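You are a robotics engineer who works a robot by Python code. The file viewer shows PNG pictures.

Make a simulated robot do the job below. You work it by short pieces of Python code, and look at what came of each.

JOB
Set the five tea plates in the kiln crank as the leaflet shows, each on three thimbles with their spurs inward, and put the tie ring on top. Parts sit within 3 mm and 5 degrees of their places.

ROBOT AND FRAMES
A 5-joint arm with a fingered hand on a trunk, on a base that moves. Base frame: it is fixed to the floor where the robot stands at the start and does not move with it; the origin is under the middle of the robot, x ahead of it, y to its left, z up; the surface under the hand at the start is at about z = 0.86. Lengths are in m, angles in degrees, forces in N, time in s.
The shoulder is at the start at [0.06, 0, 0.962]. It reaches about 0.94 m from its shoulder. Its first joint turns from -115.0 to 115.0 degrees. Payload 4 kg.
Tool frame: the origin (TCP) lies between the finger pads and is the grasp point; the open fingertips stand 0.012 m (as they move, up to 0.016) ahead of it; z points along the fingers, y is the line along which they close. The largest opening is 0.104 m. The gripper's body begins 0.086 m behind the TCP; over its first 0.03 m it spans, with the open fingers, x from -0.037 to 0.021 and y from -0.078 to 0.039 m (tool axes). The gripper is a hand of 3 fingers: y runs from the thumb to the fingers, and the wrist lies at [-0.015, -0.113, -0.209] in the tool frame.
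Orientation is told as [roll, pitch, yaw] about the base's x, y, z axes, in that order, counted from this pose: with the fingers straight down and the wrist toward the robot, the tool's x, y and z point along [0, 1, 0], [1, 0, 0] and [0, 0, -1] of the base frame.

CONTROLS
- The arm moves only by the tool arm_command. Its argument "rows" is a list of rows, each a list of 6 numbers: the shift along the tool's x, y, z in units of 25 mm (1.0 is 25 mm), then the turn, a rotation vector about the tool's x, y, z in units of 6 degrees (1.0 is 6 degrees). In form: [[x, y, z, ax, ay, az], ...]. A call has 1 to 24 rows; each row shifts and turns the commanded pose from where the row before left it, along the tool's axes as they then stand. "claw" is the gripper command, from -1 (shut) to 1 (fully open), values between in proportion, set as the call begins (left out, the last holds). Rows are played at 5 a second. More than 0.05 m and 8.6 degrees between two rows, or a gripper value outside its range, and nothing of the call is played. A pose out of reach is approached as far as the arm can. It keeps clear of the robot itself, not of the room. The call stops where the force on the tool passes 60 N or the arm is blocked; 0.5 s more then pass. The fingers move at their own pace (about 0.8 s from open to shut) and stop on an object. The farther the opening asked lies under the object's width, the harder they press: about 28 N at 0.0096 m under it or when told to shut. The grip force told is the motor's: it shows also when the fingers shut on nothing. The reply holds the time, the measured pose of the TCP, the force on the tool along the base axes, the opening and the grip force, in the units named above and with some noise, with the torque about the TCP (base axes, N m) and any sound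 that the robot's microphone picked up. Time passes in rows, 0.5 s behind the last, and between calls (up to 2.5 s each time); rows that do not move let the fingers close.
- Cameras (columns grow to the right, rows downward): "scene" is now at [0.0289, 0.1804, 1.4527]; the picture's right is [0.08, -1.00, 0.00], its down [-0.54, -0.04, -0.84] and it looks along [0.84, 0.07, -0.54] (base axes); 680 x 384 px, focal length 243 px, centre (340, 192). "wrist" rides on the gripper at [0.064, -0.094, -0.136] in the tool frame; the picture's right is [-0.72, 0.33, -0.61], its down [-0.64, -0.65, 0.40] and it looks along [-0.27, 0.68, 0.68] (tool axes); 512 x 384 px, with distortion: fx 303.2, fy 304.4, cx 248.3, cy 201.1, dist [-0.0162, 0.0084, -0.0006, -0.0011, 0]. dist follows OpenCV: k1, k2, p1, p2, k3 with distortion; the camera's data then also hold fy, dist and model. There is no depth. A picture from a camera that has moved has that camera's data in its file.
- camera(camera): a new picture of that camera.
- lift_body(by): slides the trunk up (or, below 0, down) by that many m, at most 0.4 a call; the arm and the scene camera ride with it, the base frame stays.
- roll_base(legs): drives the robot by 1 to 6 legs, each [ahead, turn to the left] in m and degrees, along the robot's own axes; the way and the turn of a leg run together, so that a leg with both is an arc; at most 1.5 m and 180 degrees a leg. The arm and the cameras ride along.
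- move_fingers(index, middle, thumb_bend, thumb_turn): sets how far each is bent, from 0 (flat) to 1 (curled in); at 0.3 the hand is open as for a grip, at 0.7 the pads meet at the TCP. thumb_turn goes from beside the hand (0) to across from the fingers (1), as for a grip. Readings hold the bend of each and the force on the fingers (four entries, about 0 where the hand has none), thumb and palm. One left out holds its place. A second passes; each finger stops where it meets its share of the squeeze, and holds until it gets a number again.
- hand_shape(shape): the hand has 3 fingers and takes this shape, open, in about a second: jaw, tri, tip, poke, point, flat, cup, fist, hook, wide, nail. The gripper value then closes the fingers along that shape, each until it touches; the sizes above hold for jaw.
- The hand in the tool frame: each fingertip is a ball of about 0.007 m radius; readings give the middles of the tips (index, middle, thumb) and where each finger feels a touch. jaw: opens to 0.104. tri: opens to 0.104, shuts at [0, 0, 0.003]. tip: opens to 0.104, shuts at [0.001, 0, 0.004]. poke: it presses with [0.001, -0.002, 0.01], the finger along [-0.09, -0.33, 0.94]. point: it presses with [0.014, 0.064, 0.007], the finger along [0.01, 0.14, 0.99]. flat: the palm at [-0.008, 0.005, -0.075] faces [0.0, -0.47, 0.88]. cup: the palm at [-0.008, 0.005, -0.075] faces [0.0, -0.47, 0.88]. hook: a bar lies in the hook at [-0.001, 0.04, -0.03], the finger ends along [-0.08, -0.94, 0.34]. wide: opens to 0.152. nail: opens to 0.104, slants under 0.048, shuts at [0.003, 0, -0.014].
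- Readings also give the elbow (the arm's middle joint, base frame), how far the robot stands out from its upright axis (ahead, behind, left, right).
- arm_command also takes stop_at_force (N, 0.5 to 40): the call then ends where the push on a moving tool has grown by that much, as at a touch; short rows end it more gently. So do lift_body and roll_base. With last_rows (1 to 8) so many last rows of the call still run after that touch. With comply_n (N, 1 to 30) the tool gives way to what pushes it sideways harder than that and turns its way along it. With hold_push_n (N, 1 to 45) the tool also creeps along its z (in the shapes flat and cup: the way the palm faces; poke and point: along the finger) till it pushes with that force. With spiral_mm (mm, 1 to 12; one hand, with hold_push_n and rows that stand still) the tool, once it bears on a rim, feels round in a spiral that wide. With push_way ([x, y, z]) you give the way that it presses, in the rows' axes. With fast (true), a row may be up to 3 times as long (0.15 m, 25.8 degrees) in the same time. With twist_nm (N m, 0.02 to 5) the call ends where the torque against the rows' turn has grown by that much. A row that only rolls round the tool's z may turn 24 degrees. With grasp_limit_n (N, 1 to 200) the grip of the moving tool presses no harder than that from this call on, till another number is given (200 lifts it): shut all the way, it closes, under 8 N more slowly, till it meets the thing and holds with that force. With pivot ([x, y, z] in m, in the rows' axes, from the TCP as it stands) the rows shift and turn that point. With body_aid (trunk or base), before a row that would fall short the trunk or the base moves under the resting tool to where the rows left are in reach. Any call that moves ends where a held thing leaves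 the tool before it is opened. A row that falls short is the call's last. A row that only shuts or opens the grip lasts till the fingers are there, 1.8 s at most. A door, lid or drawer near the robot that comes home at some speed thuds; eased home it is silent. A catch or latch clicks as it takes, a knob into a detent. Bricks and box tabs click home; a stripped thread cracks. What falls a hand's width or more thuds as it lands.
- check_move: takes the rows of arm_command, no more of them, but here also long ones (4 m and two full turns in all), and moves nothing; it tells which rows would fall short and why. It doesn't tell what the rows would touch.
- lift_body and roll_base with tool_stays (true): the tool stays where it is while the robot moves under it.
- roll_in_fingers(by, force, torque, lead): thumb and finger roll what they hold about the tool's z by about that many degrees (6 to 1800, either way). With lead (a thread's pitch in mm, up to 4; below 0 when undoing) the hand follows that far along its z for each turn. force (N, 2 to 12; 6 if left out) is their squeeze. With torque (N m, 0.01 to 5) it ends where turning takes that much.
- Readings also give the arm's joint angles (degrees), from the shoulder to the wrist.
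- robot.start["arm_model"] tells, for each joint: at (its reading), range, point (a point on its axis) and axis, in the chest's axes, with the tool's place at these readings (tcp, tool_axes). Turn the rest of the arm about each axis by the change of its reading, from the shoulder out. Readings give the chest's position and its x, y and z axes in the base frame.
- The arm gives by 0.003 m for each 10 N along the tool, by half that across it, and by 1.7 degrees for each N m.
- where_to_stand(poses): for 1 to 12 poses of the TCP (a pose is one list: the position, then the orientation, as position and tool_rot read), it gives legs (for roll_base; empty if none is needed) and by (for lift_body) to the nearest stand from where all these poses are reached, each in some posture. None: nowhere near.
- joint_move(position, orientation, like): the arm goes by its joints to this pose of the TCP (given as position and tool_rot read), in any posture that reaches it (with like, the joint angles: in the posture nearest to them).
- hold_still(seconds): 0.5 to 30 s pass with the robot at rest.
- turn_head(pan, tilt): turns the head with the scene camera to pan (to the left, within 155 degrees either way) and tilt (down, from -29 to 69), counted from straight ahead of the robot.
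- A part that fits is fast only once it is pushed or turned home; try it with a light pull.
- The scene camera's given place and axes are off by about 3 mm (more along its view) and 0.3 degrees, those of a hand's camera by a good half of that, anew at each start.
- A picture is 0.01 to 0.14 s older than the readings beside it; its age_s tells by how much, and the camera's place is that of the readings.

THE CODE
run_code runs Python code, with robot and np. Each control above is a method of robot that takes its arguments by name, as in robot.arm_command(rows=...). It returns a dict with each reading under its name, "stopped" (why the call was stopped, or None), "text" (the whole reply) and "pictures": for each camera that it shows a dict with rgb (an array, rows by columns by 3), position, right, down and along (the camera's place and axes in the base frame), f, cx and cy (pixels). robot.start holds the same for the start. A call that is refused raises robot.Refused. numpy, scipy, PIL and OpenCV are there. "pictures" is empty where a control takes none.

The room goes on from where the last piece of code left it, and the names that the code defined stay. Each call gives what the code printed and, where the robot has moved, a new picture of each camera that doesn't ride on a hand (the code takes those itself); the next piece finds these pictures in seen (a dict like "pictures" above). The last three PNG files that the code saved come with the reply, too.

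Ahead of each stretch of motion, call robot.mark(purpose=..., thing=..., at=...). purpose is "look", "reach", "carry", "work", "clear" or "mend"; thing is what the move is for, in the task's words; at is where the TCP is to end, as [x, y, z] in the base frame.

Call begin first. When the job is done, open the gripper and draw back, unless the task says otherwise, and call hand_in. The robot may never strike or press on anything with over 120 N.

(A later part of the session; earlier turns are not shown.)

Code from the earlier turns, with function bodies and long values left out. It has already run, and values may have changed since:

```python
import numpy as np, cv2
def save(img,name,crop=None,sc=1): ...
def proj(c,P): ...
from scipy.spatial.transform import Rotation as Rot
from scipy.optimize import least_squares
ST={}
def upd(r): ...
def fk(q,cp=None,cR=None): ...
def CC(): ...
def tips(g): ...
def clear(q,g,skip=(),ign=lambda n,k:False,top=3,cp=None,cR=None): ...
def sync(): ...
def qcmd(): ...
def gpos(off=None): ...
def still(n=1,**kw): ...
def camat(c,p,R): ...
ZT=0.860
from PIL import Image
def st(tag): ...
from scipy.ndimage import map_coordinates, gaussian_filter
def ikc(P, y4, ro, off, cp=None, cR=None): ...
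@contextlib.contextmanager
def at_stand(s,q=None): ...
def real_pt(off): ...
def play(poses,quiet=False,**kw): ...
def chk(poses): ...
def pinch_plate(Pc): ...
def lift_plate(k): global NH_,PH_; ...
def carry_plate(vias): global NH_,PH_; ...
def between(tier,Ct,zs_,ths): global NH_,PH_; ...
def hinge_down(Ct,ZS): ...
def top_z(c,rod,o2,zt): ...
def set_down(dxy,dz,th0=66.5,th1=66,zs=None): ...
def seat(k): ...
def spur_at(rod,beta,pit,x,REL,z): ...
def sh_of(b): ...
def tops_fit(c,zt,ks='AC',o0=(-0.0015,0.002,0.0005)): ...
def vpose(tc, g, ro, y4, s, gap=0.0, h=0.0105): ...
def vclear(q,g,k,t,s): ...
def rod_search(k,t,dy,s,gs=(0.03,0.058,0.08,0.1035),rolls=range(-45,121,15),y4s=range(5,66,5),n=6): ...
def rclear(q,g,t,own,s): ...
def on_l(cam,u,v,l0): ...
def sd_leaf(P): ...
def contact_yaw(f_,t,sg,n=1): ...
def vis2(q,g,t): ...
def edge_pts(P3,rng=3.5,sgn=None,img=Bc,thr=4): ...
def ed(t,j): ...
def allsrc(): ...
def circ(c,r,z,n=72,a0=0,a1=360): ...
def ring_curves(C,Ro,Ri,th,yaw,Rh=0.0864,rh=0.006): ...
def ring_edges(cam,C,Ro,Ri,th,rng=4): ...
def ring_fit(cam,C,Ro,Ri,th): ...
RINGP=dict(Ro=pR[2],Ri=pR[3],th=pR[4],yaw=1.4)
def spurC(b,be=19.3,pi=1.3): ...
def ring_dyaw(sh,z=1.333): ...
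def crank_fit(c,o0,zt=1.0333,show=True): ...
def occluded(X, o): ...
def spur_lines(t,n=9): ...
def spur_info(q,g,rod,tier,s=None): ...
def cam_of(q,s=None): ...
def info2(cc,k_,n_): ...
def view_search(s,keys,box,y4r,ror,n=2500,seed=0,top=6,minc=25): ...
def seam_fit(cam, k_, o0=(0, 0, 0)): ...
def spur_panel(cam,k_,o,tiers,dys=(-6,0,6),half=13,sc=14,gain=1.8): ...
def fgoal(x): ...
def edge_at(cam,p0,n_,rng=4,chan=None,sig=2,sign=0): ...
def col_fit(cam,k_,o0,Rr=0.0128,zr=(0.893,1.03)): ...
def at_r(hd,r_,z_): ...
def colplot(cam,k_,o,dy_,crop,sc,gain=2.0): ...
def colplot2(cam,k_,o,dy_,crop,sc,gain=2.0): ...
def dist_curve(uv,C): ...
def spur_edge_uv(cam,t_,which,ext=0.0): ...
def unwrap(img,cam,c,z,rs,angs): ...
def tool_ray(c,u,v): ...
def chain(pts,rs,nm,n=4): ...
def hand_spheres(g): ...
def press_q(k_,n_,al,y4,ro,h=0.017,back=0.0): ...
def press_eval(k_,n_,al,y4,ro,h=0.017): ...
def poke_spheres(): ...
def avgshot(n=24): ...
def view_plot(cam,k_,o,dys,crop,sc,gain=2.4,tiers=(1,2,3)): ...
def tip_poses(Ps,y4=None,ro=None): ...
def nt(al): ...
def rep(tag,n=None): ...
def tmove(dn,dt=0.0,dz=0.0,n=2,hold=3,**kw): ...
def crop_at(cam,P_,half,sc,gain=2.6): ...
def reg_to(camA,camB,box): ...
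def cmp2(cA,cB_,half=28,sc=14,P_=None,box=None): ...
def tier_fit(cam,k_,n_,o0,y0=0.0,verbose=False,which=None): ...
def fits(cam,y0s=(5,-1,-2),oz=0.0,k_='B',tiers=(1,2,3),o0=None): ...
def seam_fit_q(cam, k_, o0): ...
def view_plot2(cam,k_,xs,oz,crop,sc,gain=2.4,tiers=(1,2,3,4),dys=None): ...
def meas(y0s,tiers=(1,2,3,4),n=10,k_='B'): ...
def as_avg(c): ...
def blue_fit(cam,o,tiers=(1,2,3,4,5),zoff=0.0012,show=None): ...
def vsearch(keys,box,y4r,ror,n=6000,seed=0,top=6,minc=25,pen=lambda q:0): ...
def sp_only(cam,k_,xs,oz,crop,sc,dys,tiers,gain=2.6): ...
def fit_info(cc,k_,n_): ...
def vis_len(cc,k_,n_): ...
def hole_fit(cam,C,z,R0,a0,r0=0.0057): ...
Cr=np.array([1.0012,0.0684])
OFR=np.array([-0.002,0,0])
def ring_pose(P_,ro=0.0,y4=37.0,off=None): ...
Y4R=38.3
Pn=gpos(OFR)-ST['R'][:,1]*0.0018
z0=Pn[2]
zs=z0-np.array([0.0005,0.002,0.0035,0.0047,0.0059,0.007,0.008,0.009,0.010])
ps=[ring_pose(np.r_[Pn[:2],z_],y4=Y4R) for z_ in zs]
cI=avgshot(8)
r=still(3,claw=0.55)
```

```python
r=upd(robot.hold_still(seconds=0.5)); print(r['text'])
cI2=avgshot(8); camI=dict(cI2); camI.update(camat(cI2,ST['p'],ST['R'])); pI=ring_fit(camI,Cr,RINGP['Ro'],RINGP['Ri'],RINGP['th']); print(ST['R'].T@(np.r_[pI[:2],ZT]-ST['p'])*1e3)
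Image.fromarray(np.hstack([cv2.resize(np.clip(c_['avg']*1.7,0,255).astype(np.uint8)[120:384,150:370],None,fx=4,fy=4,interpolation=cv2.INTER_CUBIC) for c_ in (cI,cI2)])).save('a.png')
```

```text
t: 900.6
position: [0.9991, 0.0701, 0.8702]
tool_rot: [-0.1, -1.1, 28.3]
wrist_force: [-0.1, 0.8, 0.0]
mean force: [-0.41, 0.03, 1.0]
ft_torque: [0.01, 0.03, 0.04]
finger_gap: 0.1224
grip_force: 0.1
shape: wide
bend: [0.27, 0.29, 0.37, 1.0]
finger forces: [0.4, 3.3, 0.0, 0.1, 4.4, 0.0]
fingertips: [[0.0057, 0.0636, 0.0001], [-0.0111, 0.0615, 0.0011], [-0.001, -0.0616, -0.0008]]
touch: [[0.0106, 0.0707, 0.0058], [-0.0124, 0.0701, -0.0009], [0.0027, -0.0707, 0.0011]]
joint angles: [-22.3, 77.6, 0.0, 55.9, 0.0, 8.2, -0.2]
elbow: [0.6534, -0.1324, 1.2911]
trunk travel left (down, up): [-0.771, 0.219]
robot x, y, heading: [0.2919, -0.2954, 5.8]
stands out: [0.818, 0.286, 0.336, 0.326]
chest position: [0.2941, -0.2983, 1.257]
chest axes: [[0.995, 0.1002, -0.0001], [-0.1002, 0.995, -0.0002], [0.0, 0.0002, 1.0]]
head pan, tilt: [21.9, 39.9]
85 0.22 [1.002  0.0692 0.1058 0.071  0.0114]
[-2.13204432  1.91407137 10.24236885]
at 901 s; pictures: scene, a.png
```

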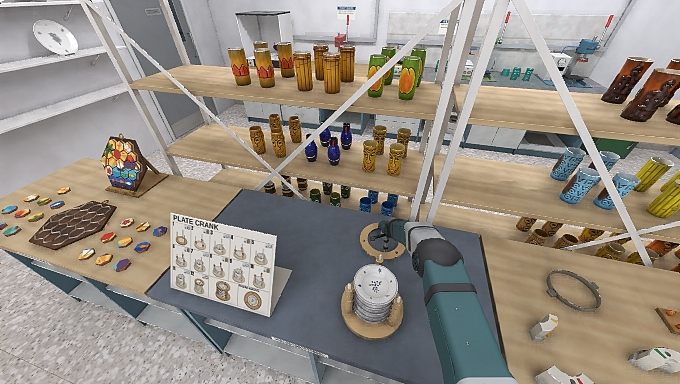

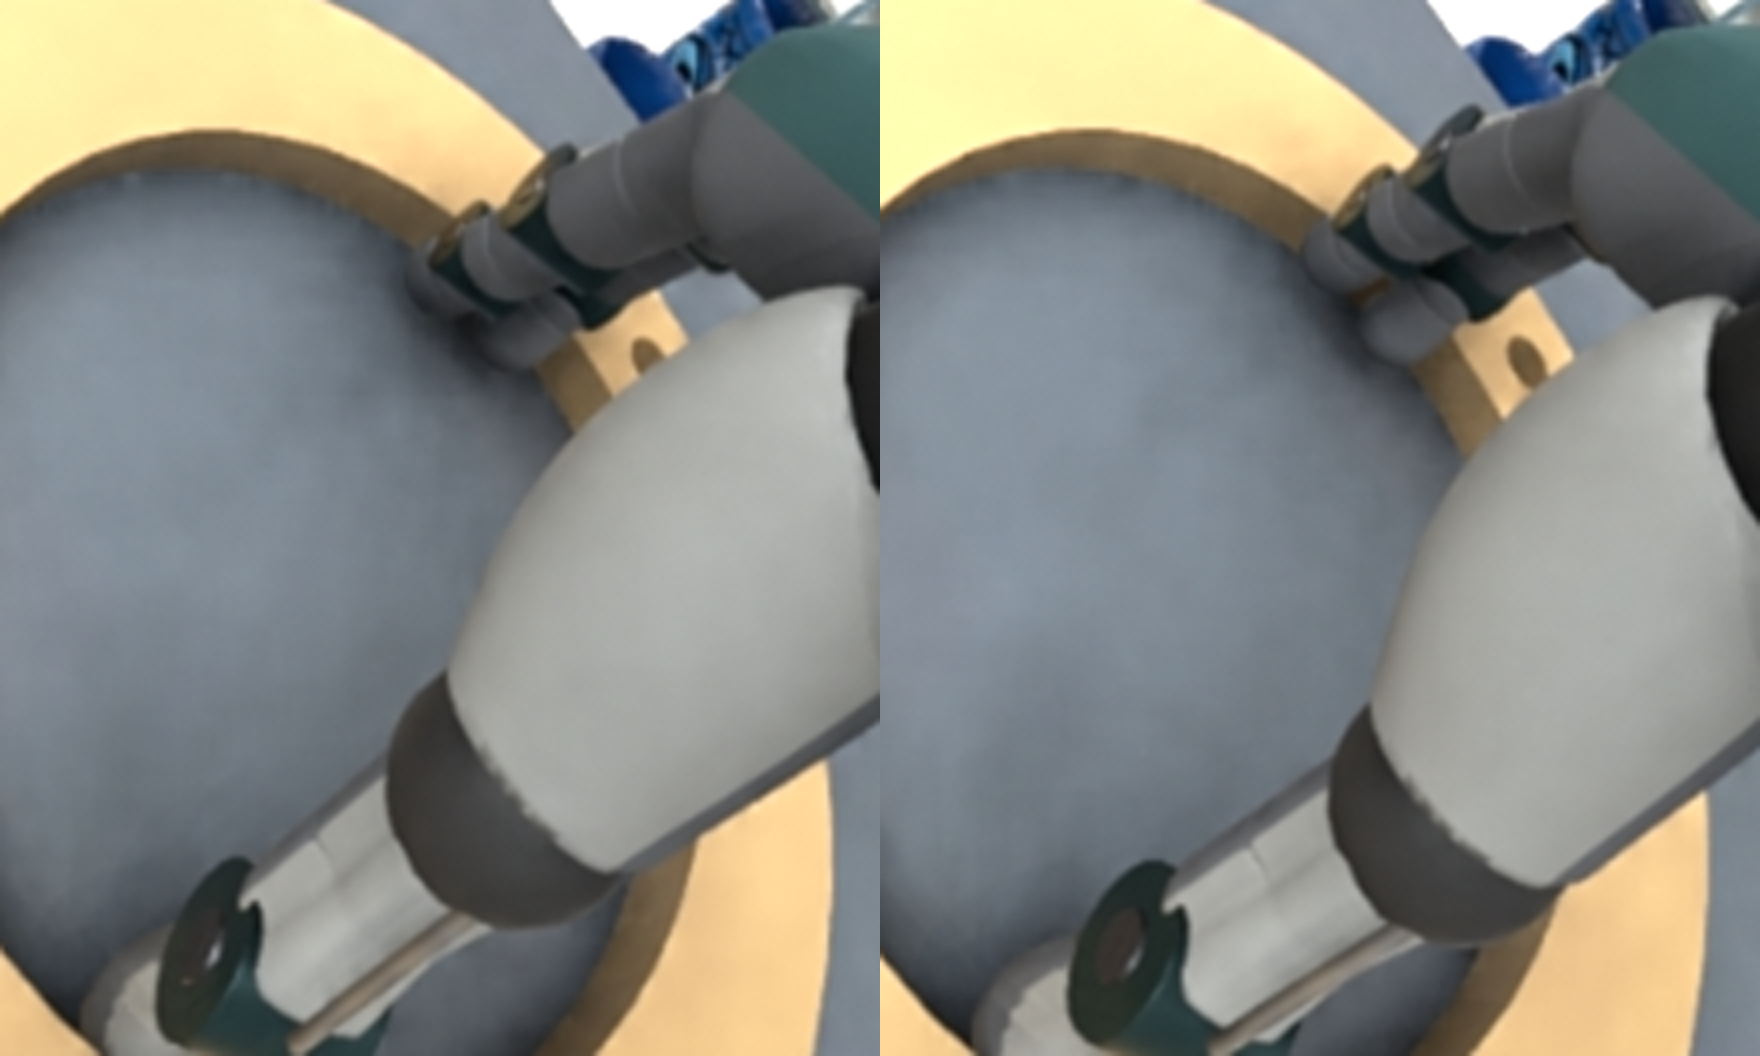

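```python
r=still(5,claw=0.76); st('spread2'); print(r['bend'],r['grip_force'])
r=upd(robot.hold_still(seconds=0.6)); st('hold'); print(r['bend'],r['grip_force'],[None if t_ is None else real_pt(np.array(t_))[2].round(4) for t_ in r['touch']])
```

```text
t 902.3 p [0.9992, 0.0698, 0.8707] rot [-0.1, -1.7, 28.2] F [-0.6, -0.2, 1.9] gap 0.127 grip 2.5 stop None
spread2 t 902.3 p [0.9992, 0.0698, 0.8707] F [-0.6, -0.2, 1.9] Fm [-0.08, -0.25, 0.74] gap 0.127 ff [1.1, 6.7] 5.8 tips [[5.8, 67.3, -3.7], [-10.0, 66.4, -3.3], [-0.2, -59.8, -0.9]] rel [[1.5, 6.5, 3.8], [-4.4, 4.4, 3.5], [3.1, -7.7, -0.5]] None
[0.26, 0.27, 0.07, 1.0] 2.5
hold t 902.9 p [0.9993, 0.0698, 0.8701] F [0.2, 1.4, 1.1] Fm [-0.46, 0.12, 1.41] gap 0.1306 ff [5.0, 5.7] 9.8 tips [[5.9, 67.9, -3.9], [-10.1, 65.9, -3.3], [-1.2, -60.7, -0.7]] rel [[-0.2, 5.2, 4.5], [-3.9, 5.2, 2.8], [3.8, -6.8, -2.7]] None
[0.26, 0.27, 0.11, 1.0] 0.9 [np.float64(0.8721), np.float64(0.8731), np.float64(0.8711)]
at 903 s; pictures: scene
```

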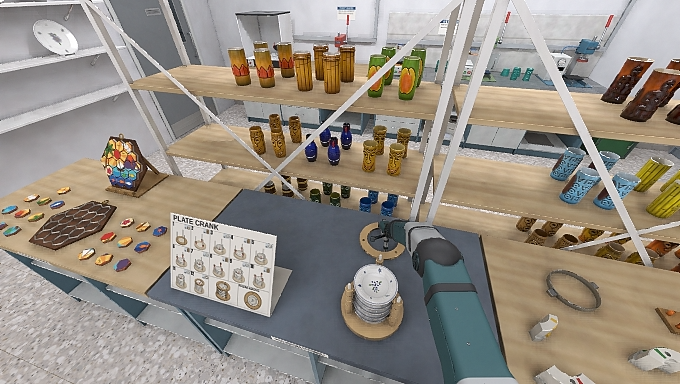

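```python
cI3=avgshot(6); camI=dict(cI3); camI.update(camat(cI3,ST['p'],ST['R'])); pI=ring_fit(camI,Cr,RINGP['Ro'],RINGP['Ri'],RINGP['th']); hole_fit(camI,pI[:2],ZT+pI[4],0.0877,121.8)
for g_ in (0.034,0.05,0.06,0.07): print(g_,(tips(g_)*1e3).round(1).tolist())
OFC=np.array([-0.002,0.0873,0.0])
qP=ikc(np.r_[pI[:2],0.873],37,0,OFC); print('pick',qP.round(1),clear(qP,0.06,skip=('ring','table'),top=3))
for dz in (0.18,0.2,0.215):
    with at_stand((ST['cp']+[0,0,dz],ST['cR'])):
        for z_ in (1.046,1.085):
            q=ikc(np.r_[CC()[:2],z_],37,0,OFC); print(dz,z_,None if q is None else (q.round(1),clear(q,0.034,skip=('ring',),top=3)))
```

```text
85 0.17 [1.0032 0.0712 0.1058 0.071  0.0116]
hole R 88.3 ang 121.32 r 5.97 n 36 res 0.06
0.034 [[6.1, 25.0, 4.0], [-10.8, 24.6, 4.4], [-0.3, -25.3, 2.8]]
0.05 [[6.1, 32.4, 4.0], [-10.8, 32.2, 4.4], [-0.3, -32.8, 2.8]]
0.06 [[6.2, 36.6, 4.1], [-10.8, 36.7, 4.4], [-0.3, -37.3, 2.8]]
0.07 [[6.6, 40.2, 5.0], [-11.5, 40.8, 4.3], [-0.1, -41.4, 2.8]]
pick [-22.5  65.6  82.5  -5.1   0. ] [(1.2, 'th14', 'cam'), (5.8, 'th10', 'cam'), (10.2, 'rodB', 'cam')]
0.18 1.046 (array([-32.8,  53.5, 139.6, -50. ,   0. ]), [(11.7, 'pl1', 'm0'), (20.6, 'th13', 'm0'), (28.0, 'rodC', 'm0')])
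0.18 1.085 (array([-32.8,  45. , 143.4, -45.4,   0. ]), [(35.8, 'rodC', 'm0'), (47.9, 'th13', 'm0'), (50.1, 'sp13', 'm0')])
0.2 1.046 (array([-32.8,  57.6, 137.3, -51.9,   0. ]), [(11.7, 'pl1', 'm0'), (20.6, 'th13', 'm0'), (28.0, 'rodC', 'm0')])
0.2 1.085 (array([-32.8,  49.4, 141.5, -47.9,   0. ]), [(35.8, 'rodC', 'm0'), (47.9, 'th13', 'm0'), (50.1, 'sp13', 'm0')])
0.215 1.046 (array([-32.8,  60.6, 135.5, -53.1,   0. ]), [(11.7, 'pl1', 'm0'), (20.6, 'th13', 'm0'), (28.0, 'rodC', 'm0')])
0.215 1.085 (array([-32.8,  52.6, 140. , -49.6,   0. ]), [(35.8, 'rodC', 'm0'), (47.9, 'th13', 'm0'), (50.1, 'sp13', 'm0')])
at 903 s; pictures: none, as the robot has not moved
```

```python
yh=ST['R'][:,1]*[1,1,0]; yh/=np.linalg.norm(yh); Pn=gpos(OFR); print(Pn,((ST['p']-ST['cmd'][0])*1e3).round(1))
qP=ikc(np.r_[pI[:2]+0.026*yh[:2],0.873],38,0,OFC); print(clear(qP,0.06,skip=('ring','table'),top=3))
qE=ikc(Pn+0.031*yh+[0,0,0.003],Y4R,0,OFR); print(qE.round(0),clear(qE,0.104,skip=('ring','table'),top=3))
robot.mark(purpose="work",thing="tie ring (slide it clear of the crank for a pinch on its band)",at=fk(qE)[0].round(3).tolist())
ps=[ring_pose(Pn+d_*yh+[0,0,z_],y4=Y4R) for d_,z_ in ((0,0.001),(0,0.0025),(0.002,0.003),(0.006,0.003),(0.012,0.003),(0.018,0.003),(0.024,0.003),(0.029,0.003),(0.031,0.003))]
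r=play(ps,claw=0.36,stop_at_force=9); st('slid')
cI4=avgshot(6); camI=dict(cI4); camI.update(camat(cI4,ST['p'],ST['R'])); pI=ring_fit(camI,pI[:2]+0.026*yh[:2],0.1058,0.071,0.0116); hole_fit(camI,pI[:2],ZT+pI[4],0.088,121.5); print(ST['R'].T@(np.r_[pI[:2],ZT]-ST['p'])*1e3); save(cI4['rgb'],'a.png',sc=2)
```

```text
[1.00025164 0.06646518 0.86889982] [-0.   1.6  1.2]
[(23.0, 'rodB', 'wrist'), (23.7, 'th14', 'cam'), (25.1, 'th10', 'cam')]
[-22.  84.  41.  16.   0.] [(63.8, 'rodB', 'fore'), (64.9, 'shelf', 'm1'), (73.5, 'th14', 'fore')]
t 904.0 p [0.9982, 0.0687, 0.8713] rot [-0.1, -1.3, 28.1] F [2.4, 1.0, -0.4] gap 0.1054 grip 0.0 stop stopped in row 3: the held thing left the tool; the commanded pose is now the measured one
slid t 904.0 p [0.9982, 0.0687, 0.8713] F [2.4, 1.0, -0.4] Fm None gap 0.1054 ff [0.0, 0.1] 1.4 tips [[6.5, 57.7, 2.5], [-11.4, 57.6, 4.1], [1.0, -62.0, 0.5]] rel [None, None, [3.2, -8.3, 3.3]] stopped in row 3: the held thing left the tool; the commanded pose is now the measured one
45 0.12 [ 1.7785  0.0022  0.8028  0.0932 -0.8659]
[-426.16987653  656.59107884   26.94689266]
at 904 s; pictures: scene, a.png
```

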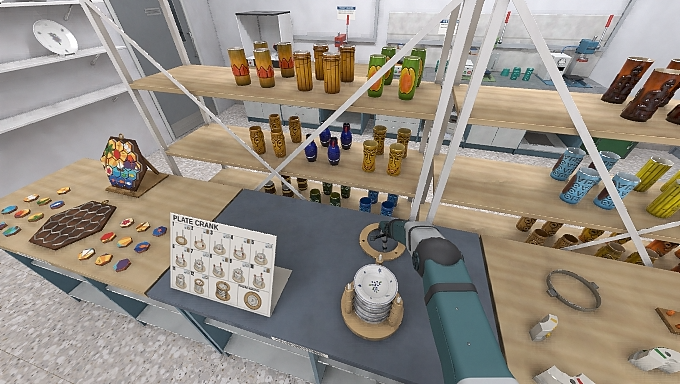

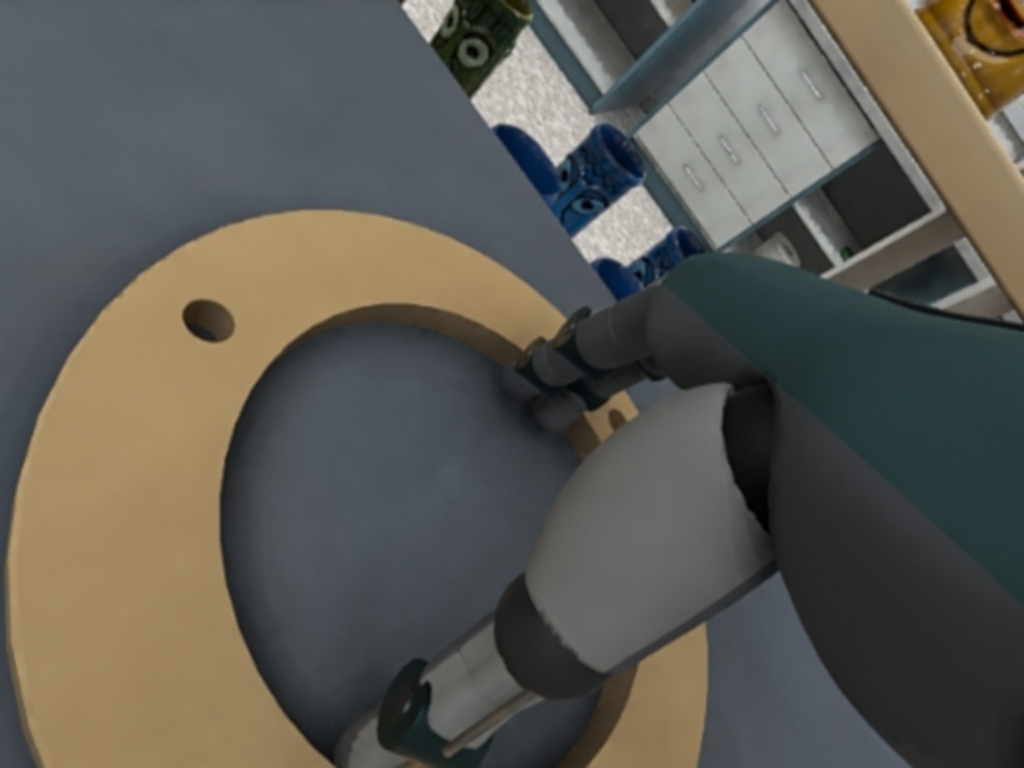

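```python
ST['cmd']=fk(qcmd()); Pn=gpos(OFR)
ps=[ring_pose(Pn+d_*yh+[0,0,-0.0007],y4=Y4R) for d_ in (0.003,0.008,0.014,0.020,0.026,0.031,0.034)]
r=play(ps,stop_at_force=9); st('slid')
cI4=avgshot(6); camI=dict(cI4); camI.update(camat(cI4,ST['p'],ST['R'])); pI=ring_fit(camI,real_pt(np.array([-0.002,0,0]))[:2],0.1058,0.071,0.0116); hole_fit(camI,pI[:2],ZT+pI[4],0.088,121.5); print(ST['R'].T@(np.r_[pI[:2],ZT]-ST['p'])*1e3); save(cI4['rgb'],'a.png',sc=2)
```

```text
t 905.9 p [1.0271, 0.0831, 0.8725] rot [-0.1, -1.3, 28.1] F [-0.2, -0.1, 0.2] gap 0.0988 grip 0.1 stop None
slid t 905.9 p [1.0271, 0.0831, 0.8725] F [-0.2, -0.1, 0.2] Fm None gap 0.0988 ff [0.0, 1.7] 0.0 tips [[6.5, 57.7, 2.5], [-11.2, 59.3, 3.3], [-0.6, -60.0, 0.7]] rel [None, [-1.1, 7.7, -2.4], None] None
78 0.2 [1.0282 0.0804 0.1061 0.0712 0.0117]
hole R 88.4 ang 123.07 r 5.99 n 36 res 0.07
[-2.92000968 -0.56769502 12.49545082]
at 906 s; pictures: scene, a.png
```

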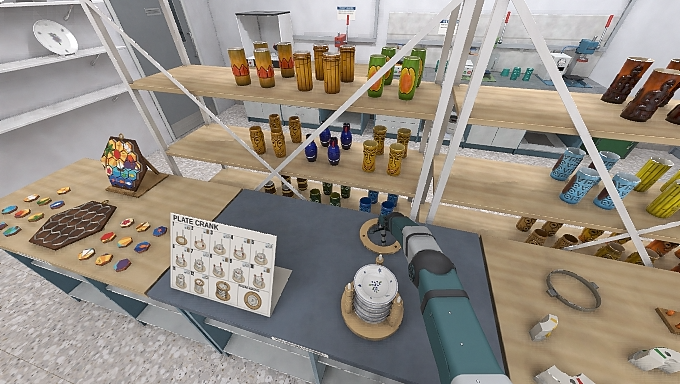

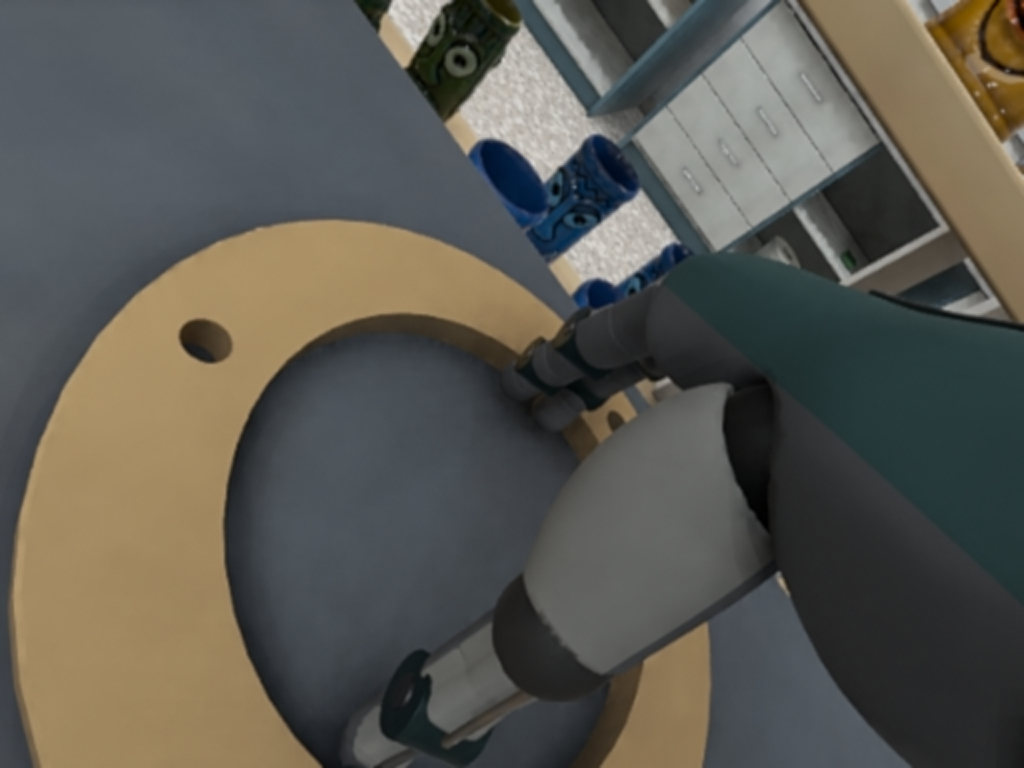

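```python
Y4R=38.6; Cr=pI[:2].copy(); Cr=0.5*Cr+0.5*real_pt(np.array([-0.002,-0.001,0]))[:2]; print(Cr)
OFC=np.array([-0.002,0.0875,0.0]); dv=(ST['p']-ST['cmd'][0]); print((dv*1e3).round(1))
pG,RG=ring_pose(np.r_[Cr,0.88],y4=Y4R,off=OFC); pG[2]=0.8745; p0=ST['cmd'][0]; d_=(pG-p0)*[1,1,0]
pts=[p0+[0,0,0.006]-0.002*yh,p0+0.08*d_+[0,0,0.016],p0+0.3*d_+[0,0,0.022],p0+0.6*d_+[0,0,0.023],p0+0.86*d_+[0,0,0.021],pG+[0,0,0.014],pG+[0,0,0.007],pG]
qs_=[ikc(P_,Y4R,0,np.zeros(3)) for P_ in pts]; print([clear(q,0.06,skip=('ring','table'),top=1)[0] for q in qs_])
robot.mark(purpose="reach",thing="tie ring (pinch its near band)",at=pG.round(3).tolist())
r=play([fk(q) for q in qs_],claw=-0.15); st('straddle')
cI5=avgshot(6); camI=dict(cI5); camI.update(camat(cI5,ST['p'],ST['R'])); pI=ring_fit(camI,Cr,0.1058,0.071,0.0116); print(ST['R'].T@(np.r_[pI[:2],ZT]-ST['p'])*1e3); save(cI5['rgb'],'a.png',sc=2)
```

```text
[1.0276975  0.08061796]
[-1.1 -1.6  1.9]
[(66.4, 'rodB', 'fore'), (72.3, 'rodB', 'fore'), (70.3, 'rodB', 'fore'), (46.6, 'sp14', 'cam'), (34.4, 'th14', 'cam'), (22.0, 'th14', 'cam'), (22.0, 'th14', 'cam'), (22.0, 'th14', 'cam')]
t 907.8 p [0.9501, 0.0405, 0.8753] rot [-0.1, -1.4, 28.1] F [0.0, 0.0, -0.4] gap 0.0661 grip 0.1 stop None
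straddle t 907.8 p [0.9501, 0.0405, 0.8753] F [0.0, 0.0, -0.4] Fm None gap 0.0661 ff [0.1, 0.0] 0.1 tips [[6.3, 39.9, 4.4], [-10.9, 38.7, 3.8], [-0.8, -40.2, 3.1]] rel [None, None, None] None
127 0.01 [1.0309 0.0811 0.1062 0.0716 0.012 ]
[-2.18269815 90.00242396 17.50801662]
at 908 s; pictures: scene, a.png
```

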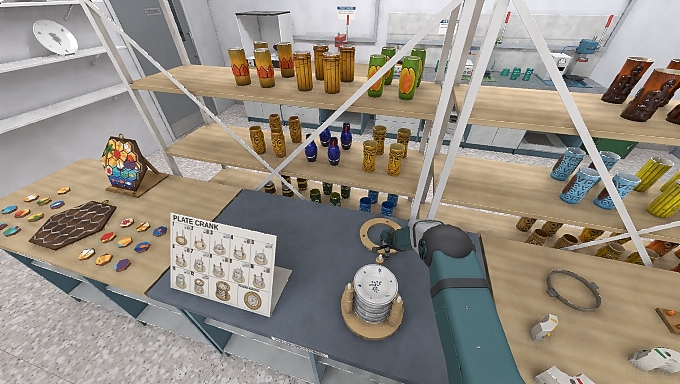

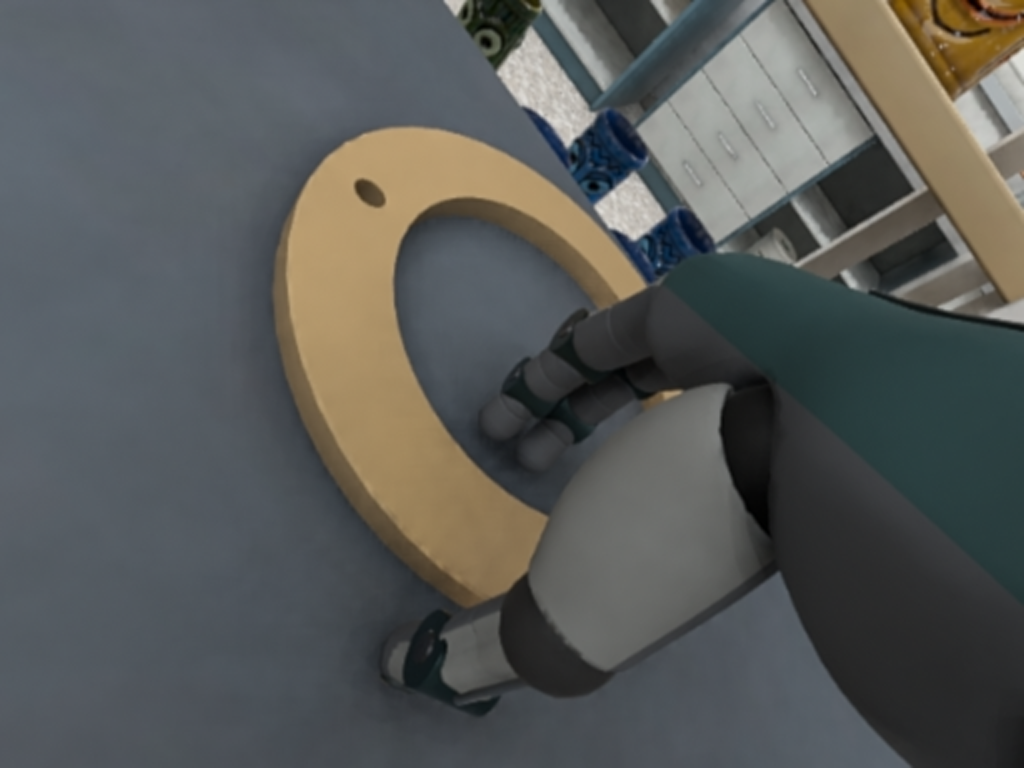

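```python
p0=ST['cmd'][0]+0.0007*yh
ps=[ring_pose(p0-[0,0,d_],y4=Y4R,off=np.zeros(3)) for d_ in (0.0015,0.003,0.004,0.005,0.006,0.007,0.008,0.009)]
r=play(ps,claw=-0.44,stop_at_force=1.8); st('down'); print([real_pt(np.array(t_))[2].round(4) for t_ in r['fingertips']])
```

```text
t 908.9 p [0.9503, 0.0412, 0.8736] rot [-0.2, -1.4, 28.1] F [0.5, 0.2, 0.2] gap 0.0338 grip 23.9 stop stopped in row 3: the force on the tool changed by as much as was asked; the commanded pose now lies on the row's line, as far along as the tool got
down t 908.9 p [0.9503, 0.0412, 0.8736] F [0.5, 0.2, 0.2] Fm None gap 0.0338 ff [11.9, 6.6] 18.0 tips [[4.5, 22.6, 2.5], [-10.8, 22.6, 3.3], [1.0, -19.9, 1.3]] rel [[1.3, -4.6, 0.5], [-0.9, -3.7, 0.1], [-0.1, 5.0, 0.4]] stopped in row 3: the force on the tool changed by as much as was asked; the commanded pose now lies on the row's line, as far along as the tool got
[np.float64(0.8716), np.float64(0.8709), np.float64(0.8718)]
at 909 s; pictures: scene
```

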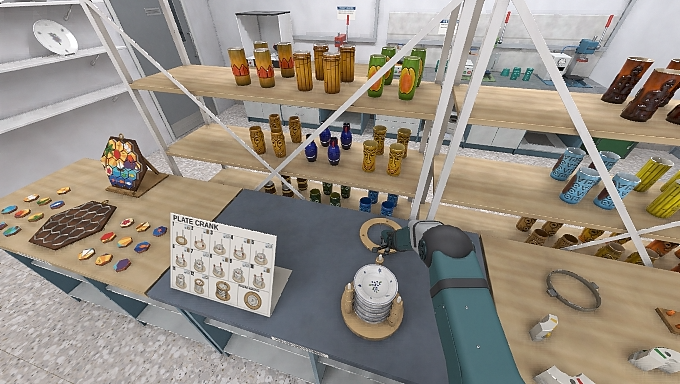

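```python
robot.mark(purpose="mend",thing="tie ring (grip its band deeper)",at=(ST['p']-[0,0,0.004]).round(3).tolist())
r=still(2,claw=-0.27); st('open')
p0=ST['cmd'][0]
ps=[ring_pose(p0-[0,0,d_],y4=Y4R,off=np.zeros(3)) for d_ in (0.0012,0.0024,0.0034,0.0044,0.0054,0.0064,0.0074,0.0084)]
r=play(ps,stop_at_force=2.0); st('down'); print([real_pt(np.array(t_))[2].round(4) for t_ in r['fingertips']])
```

```text
t 909.9 p [0.9503, 0.041, 0.8737] rot [-0.2, -1.4, 28.1] F [-0.3, 0.4, -0.2] gap 0.0555 grip 0.0 stop None
open t 909.9 p [0.9503, 0.041, 0.8737] F [-0.3, 0.4, -0.2] Fm [0.33, 0.46, 0.08] gap 0.0555 ff [0.0, 0.0] 0.0 tips [[6.2, 34.9, 4.5], [-11.3, 35.0, 3.9], [0.0, -36.9, 3.7]] rel [None, None, None] None
t 910.9 p [0.9504, 0.0414, 0.8734] rot [-0.2, -1.4, 28.2] F [-0.1, -0.3, 1.4] gap 0.0557 grip 0.1 stop stopped in row 2: the force on the tool changed by as much as was asked; the commanded pose now lies on the row's line, as far along as the tool got
down t 910.9 p [0.9504, 0.0414, 0.8734] F [-0.1, -0.3, 1.4] Fm None gap 0.0557 ff [0.1, 0.0] 0.7 tips [[6.2, 34.9, 4.5], [-11.3, 35.0, 3.9], [0.0, -36.9, 3.7]] rel [None, None, [3.8, -3.1, 8.0]] stopped in row 2: the force on the tool changed by as much as was asked; the commanded pose now lies on the row's line, as far along as the tool got
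[np.float64(0.8697), np.float64(0.8704), np.float64(0.8688)]
at 911 s; pictures: scene
```

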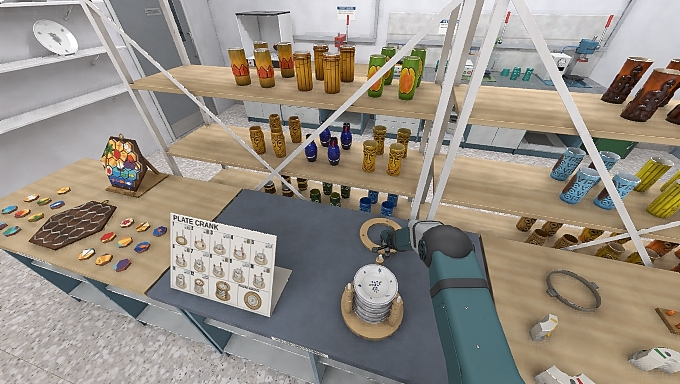

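```python
Y4R=37.3; p0=ST['cmd'][0]
r=play([ring_pose(p0-[0,0,0.0006],y4=Y4R,off=np.zeros(3))],quiet=True)
r=still(6,claw=-1,grasp_limit_n=6,hold_push_n=4); st('light'); print([real_pt(np.array(t_))[2].round(4) for t_ in r['fingertips']])
r=still(6,claw=-1,grasp_limit_n=200,hold_push_n=4); st('full'); print([real_pt(np.array(t_))[2].round(4) for t_ in r['fingertips']],r['grip_force'],r['ft_torque']); sync(); ST['cmd']=fk(qcmd())
cG=avgshot(6); save(cG['rgb'],'a.png',sc=2)
```

```text
t 914.7 p [0.9499, 0.0412, 0.8726] rot [-0.2, -0.5, 28.2] F [-0.6, -0.7, 4.1] gap 0.0288 grip 6.2 stop None
light t 914.7 p [0.9499, 0.0412, 0.8726] F [-0.6, -0.7, 4.1] Fm [-0.69, -1.01, 4.13] gap 0.0288 ff [3.7, 1.5] 9.5 tips [[6.7, 22.0, 3.4], [-10.8, 23.3, 3.7], [-0.4, -21.8, 2.6]] rel [[-0.6, -4.4, 0.3], [-1.1, -5.3, 0.5], [2.4, 1.6, 4.2]] None
[np.float64(0.8694), np.float64(0.8691), np.float64(0.8698)]
t 916.1 p [0.9496, 0.0415, 0.8722] rot [-0.3, -0.6, 28.3] F [-0.3, -1.8, 5.7] gap 0.026 grip 28.2 stop None
full t 916.1 p [0.9496, 0.0415, 0.8722] F [-0.3, -1.8, 5.7] Fm [-1.38, -1.04, 3.69] gap 0.026 ff [18.4, 8.6] 30.1 tips [[5.3, 21.3, 4.6], [-11.3, 22.6, 3.2], [0.0, -20.0, 2.5]] rel [[0.9, -3.6, -0.7], [-0.4, -4.3, 0.8], [0.2, 3.0, 0.8]] None
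[np.float64(0.8678), np.float64(0.8693), np.float64(0.8695)] 28.2 [0.02, 0.05, 0.05]
at 916 s; pictures: scene, a.png
```

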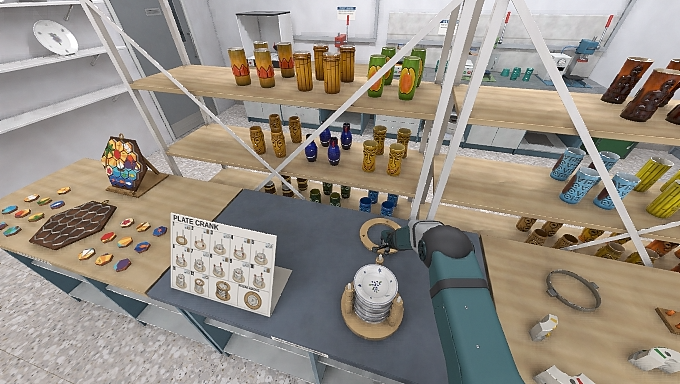

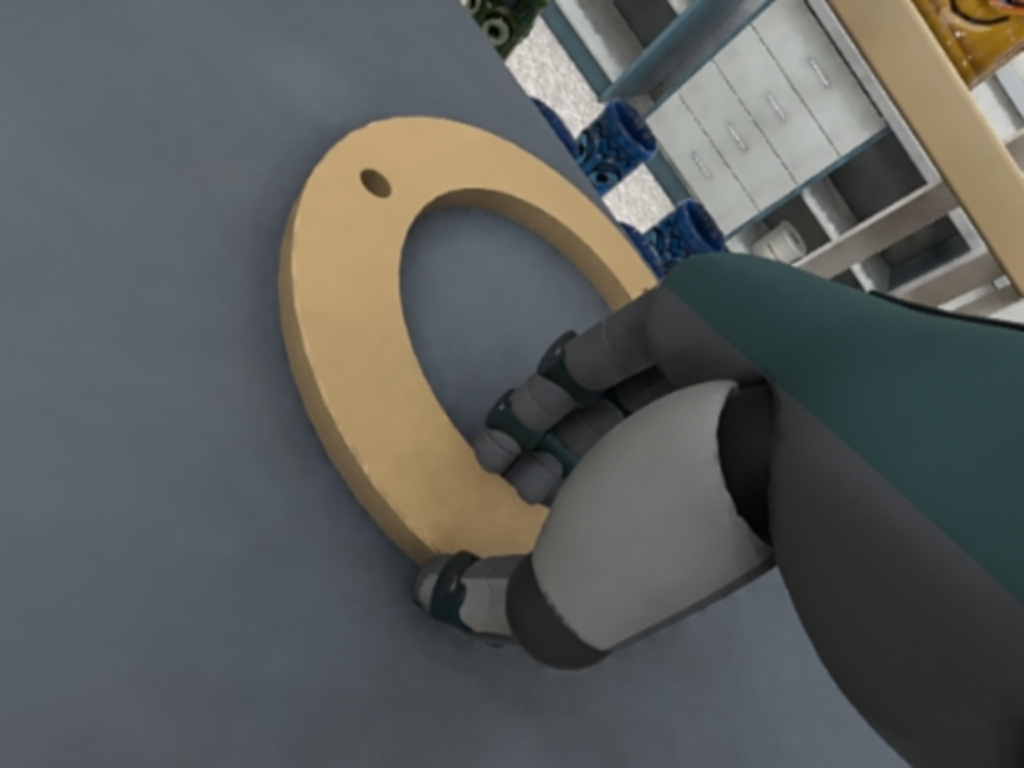

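```python
RD=dict(Ro=0.1050,Ri=0.0707,th=0.0119,Rh=0.0872)
def tool_cam(c): return camat(c,np.zeros(3),np.eye(3))
def ring_frame(x): return Rot.from_rotvec(np.radians([x[3],x[4],0])).as_matrix()
def ring_pts(x,R_,a_,top):
    a_=np.radians(np.atleast_1d(a_)); L=np.c_[R_*np.cos(a_),R_*np.sin(a_),np.full(len(a_),-RD['th']*top)]; return x[:3]+L@ring_frame(x).T
def ring_in_hand(c,x0,rngs=(8,3,1.5),show=None,hmask=None):
    cam=tool_cam(c); A=c['avg']; T_=A[...,0]-A[...,2]; x=np.array(x0,float); o=np.array(cam['position'])
    for rng in rngs:
        obs=[]
        for nm,R_,sg in (('o',RD['Ro'],1),('i',RD['Ri'],-1)):
            for a_ in np.arange(0,360,2.5):
                P_=ring_pts(x,R_,a_,0)[0]; d_=ring_frame(x)@np.array([np.cos(np.radians(a_)),np.sin(np.radians(a_)),0]); fc=sg*d_@(o-P_)/np.linalg.norm((o-P_)[:2])
                if abs(fc)<0.12: continue
                top=int(fc<0); P_=ring_pts(x,R_,a_,top)[0]; p0=proj(cam,P_)[0]
                if not(12<p0[0]<500 and 12<p0[1]<372) or RMASK[int(p0[1]),int(p0[0])]: continue
                tt=proj(cam,ring_pts(x,R_,a_+0.5,top))[0]-p0; nn=np.array([tt[1],-tt[0]])/np.linalg.norm(tt)
                if nn@(proj(cam,P_+0.001*sg*d_)[0]-p0)<0: nn=-nn
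                s_=np.arange(-rng-2.5,rng+2.5,0.25); X=p0+s_[:,None]*nn; v=map_coordinates(T_,X.T[::-1],order=1); g=-np.gradient(gaussian_filter(v,2)); i=np.argmax(g)
                if g[i]>1.8 and v[:i+1].max()>25 and v[i:].min()<12 and abs(s_[i])<rng: obs.append((R_,a_,top,nn,X[i]))
        sol=least_squares(lambda x:np.array([(proj(cam,ring_pts(x,R_,a_,top))[0]-X_)@nn for R_,a_,top,nn,X_ in obs]),x,loss='cauchy',f_scale=0.4,x_scale=[1e-3]*3+[1,1]); x=sol.x
    # the hole on the left
    Lum=A.mean(2); h=np.array([0.0872,HA[0]])
    def hp(h,a_): 
        L=np.array([h[0]*np.cos(np.radians(h[1]))+0.0059*np.cos(np.radians(a_)),h[0]*np.sin(np.radians(h[1]))+0.0059*np.sin(np.radians(a_)),-RD['th']]); return x[:3]+ring_frame(x)@L
    for rng in (5,2):
        ob=[]; pc=np.mean([proj(cam,hp(h,a_))[0] for a_ in (0,180)],0)
        for a_ in np.arange(0,360,12):
            p0=proj(cam,hp(h,a_))[0]; tt=proj(cam,hp(h,a_+3))[0]-p0; nn=np.array([tt[1],-tt[0]])/np.linalg.norm(tt); nn*=np.sign(nn@(p0-pc)); e_=edge_at(cam,p0,nn,rng,Lum,sign=1)
            if e_ is not None and e_[1]>6: ob.append((a_,nn,e_[0]))
        if len(ob)>8: h=least_squares(lambda h:np.array([(proj(cam,hp(h,a_))[0]-X_)@nn for a_,nn,X_ in ob]),h,loss='cauchy',f_scale=0.3,x_scale=[1e-3,1]).x
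    print('ring in hand',(x[:3]*1e3).round(1),'tilt x,y',x[3:].round(2),'n',len(obs),'res %.2f'%np.median(np.abs(sol.fun)),'hole R %.1f ang %.2f'%(h[0]*1e3,h[1]))
    if show:
        im=cv2.resize(c['rgb'],None,fx=3,fy=3,interpolation=cv2.INTER_CUBIC)
        for R_ in (RD['Ro'],RD['Ri']):
            for top in (0,1):
                for u,v in proj(cam,ring_pts(x,R_,np.arange(0,360,3),top)): cv2.circle(im,(int((u+.5)*3),int((v+.5)*3)),1,(255,0,0),-1)
        Image.fromarray(im[:1050,200:1250]).save(show)
    return x,h
m_=np.zeros((384,512),np.uint8); cv2.fillPoly(m_,[np.array([(232,220),(245,197),(275,168),(325,140),(345,122),(375,122),(512,155),(512,384),(250,384),(200,305),(208,278),(262,272),(272,252),(236,238)])],1); RMASK=cv2.dilate(m_,np.ones((5,5),np.uint8))>0
HA=[-4.8]; xT,hT=ring_in_hand(cG,[-0.002,0.089,0.0125,0,0],show='b.png')
robot.mark(purpose="carry",thing="tie ring",at=[0.63,-0.055,1.046])
p0=ST['cmd'][0]; ps=[ring_pose(p0+[0,0,d_],y4=Y4R,off=np.zeros(3)) for d_ in (0.002,0.005,0.008,0.011,0.014)]
r=play(ps+[ps[-1]]*3); st('lift'); print(r['ft_torque'])
cL=avgshot(4); xL,hL=ring_in_hand(cL,xT,rngs=(12,5,2),show='a.png')
```

```text
ring in hand [-0.9 89.5 12.1] tilt x,y [0.36 0.13] n 134 res 0.22 hole R 87.7 ang -5.06
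t 917.9 p [0.9498, 0.0407, 0.8826] rot [0.2, 0.3, 27.6] F [-0.6, -0.2, -3.8] gap 0.0252 grip 27.7 stop None
lift t 917.9 p [0.9498, 0.0407, 0.8826] F [-0.6, -0.2, -3.8] Fm [-0.48, 0.25, -2.87] gap 0.0252 ff [17.3, 9.5] 26.7 tips [[5.5, 22.3, 4.8], [-11.4, 22.9, 3.8], [0.0, -20.0, 2.5]] rel [[-0.1, -4.3, -0.2], [-1.1, -4.1, 0.3], [-0.1, 4.5, 0.5]] None
[-0.07, 0.12, 0.04]
ring in hand [-0.6 89.3 15.7] tilt x,y [ 2.73 -0.25] n 138 res 0.03 hole R 87.7 ang -5.35
at 918 s; pictures: scene, b.png, a.png
```

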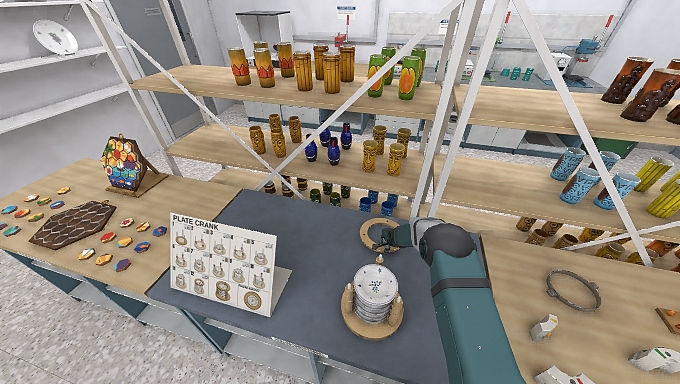

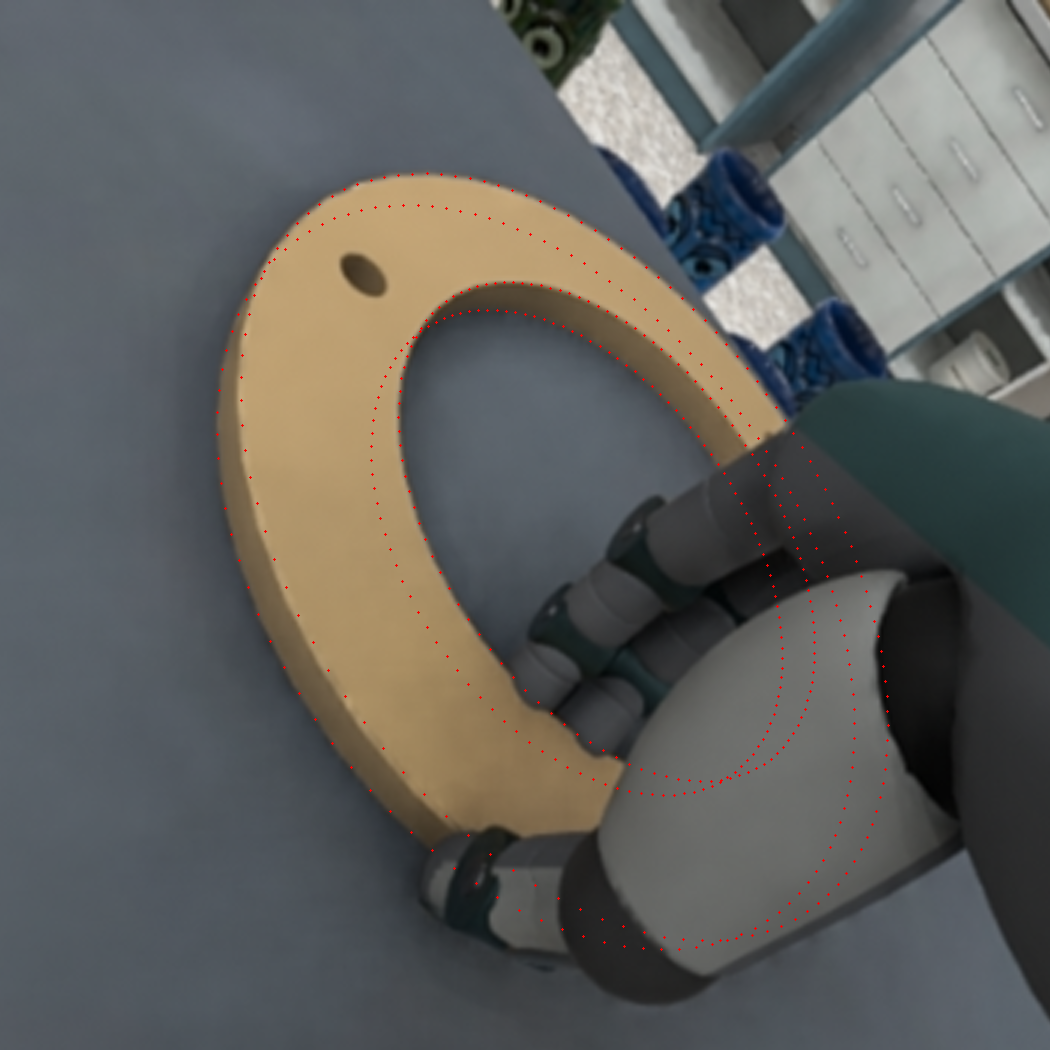

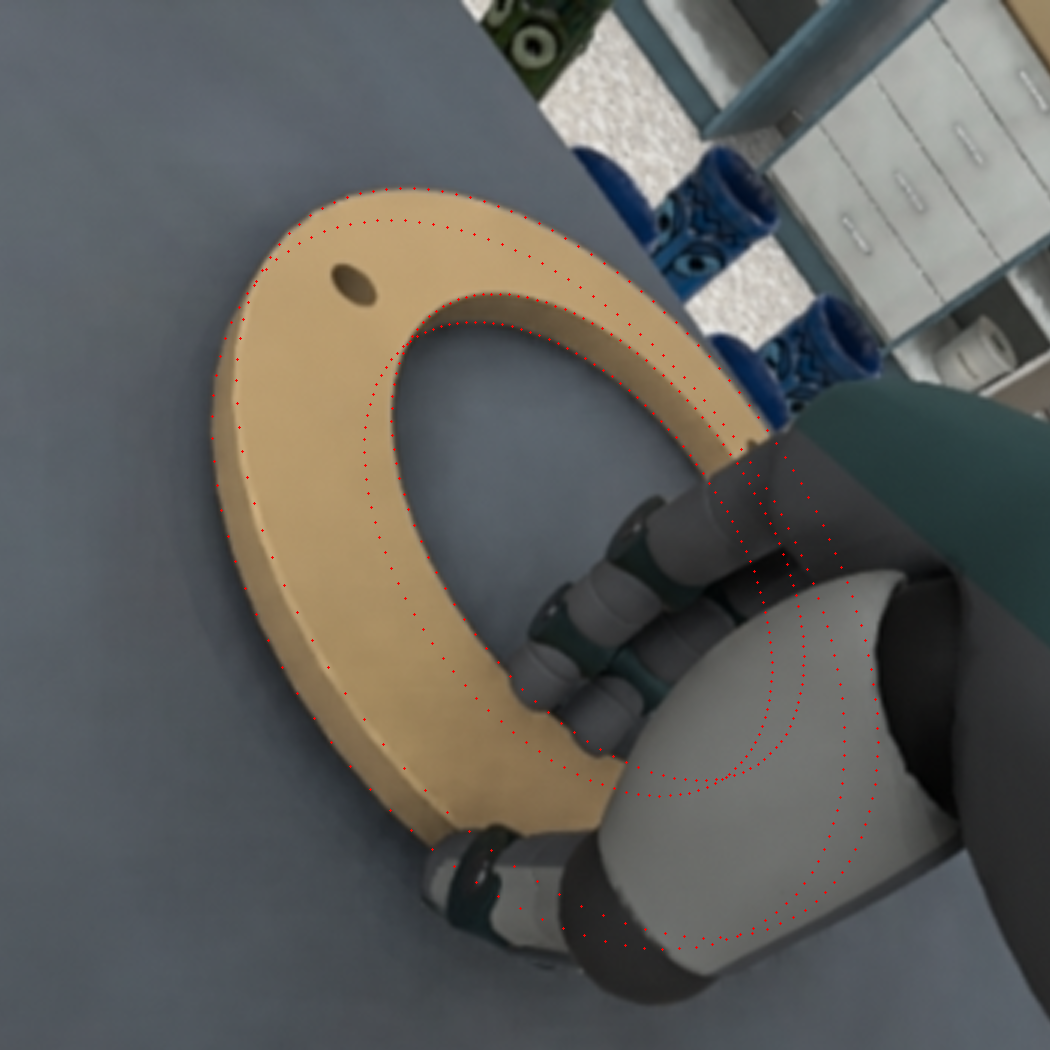

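```python
Y4R=40.0; p0=ST['cmd'][0]; ps=[ring_pose(p0+[0,0,d_],y4=y_,off=np.zeros(3)) for d_,y_ in ((0.002,38.2),(0.004,39.1),(0.005,40.0))]
r=play(ps+[ps[-1]]*3); st('lift2'); print(r['ft_torque'])
cL=avgshot(2); xL,hL=ring_in_hand(cL,xL,rngs=(12,5,2))
r=upd(robot.hold_still(seconds=2.0)); st('hold'); print(r['ft_torque'])
cL2=avgshot(2); xL,hL=ring_in_hand(cL2,xL,rngs=(12,5,2),show='a.png')
```

```text
t 919.4 p [0.9497, 0.0405, 0.8866] rot [0.2, -2.0, 27.7] F [-0.1, -0.1, -4.5] gap 0.0251 grip 28.5 stop None
lift2 t 919.4 p [0.9497, 0.0405, 0.8866] F [-0.1, -0.1, -4.5] Fm [0.1, -0.05, -4.4] gap 0.0251 ff [18.4, 10.9] 28.5 tips [[4.5, 23.0, 3.7], [-10.8, 24.0, 4.2], [-0.5, -19.1, 1.7]] rel [[0.9, -4.0, 0.8], [-2.1, -5.2, -1.0], [1.4, 3.5, 1.2]] None
[-0.16, 0.32, -0.03]
ring in hand [-1.4 89.  21.2] tilt x,y [ 6.29 -0.87] n 138 res 0.20 hole R 87.7 ang -5.11
hold t 921.4 p [0.9497, 0.0404, 0.8866] F [0.3, -1.1, -3.9] Fm [0.11, 0.03, -4.22] gap 0.0256 ff [17.5, 9.8] 26.7 tips [[7.1, 21.5, 3.6], [-10.5, 22.9, 3.8], [-1.2, -19.8, 3.4]] rel [[0.8, -3.3, -0.3], [-2.2, -3.5, -0.1], [0.4, 4.5, -0.7]] None
[-0.2, 0.32, 0.01]
ring in hand [ 2.9 88.4 20.7] tilt x,y [ 5.87 -0.17] n 142 res 0.18 hole R 87.7 ang -7.65
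at 921 s; pictures: scene, a.png
```

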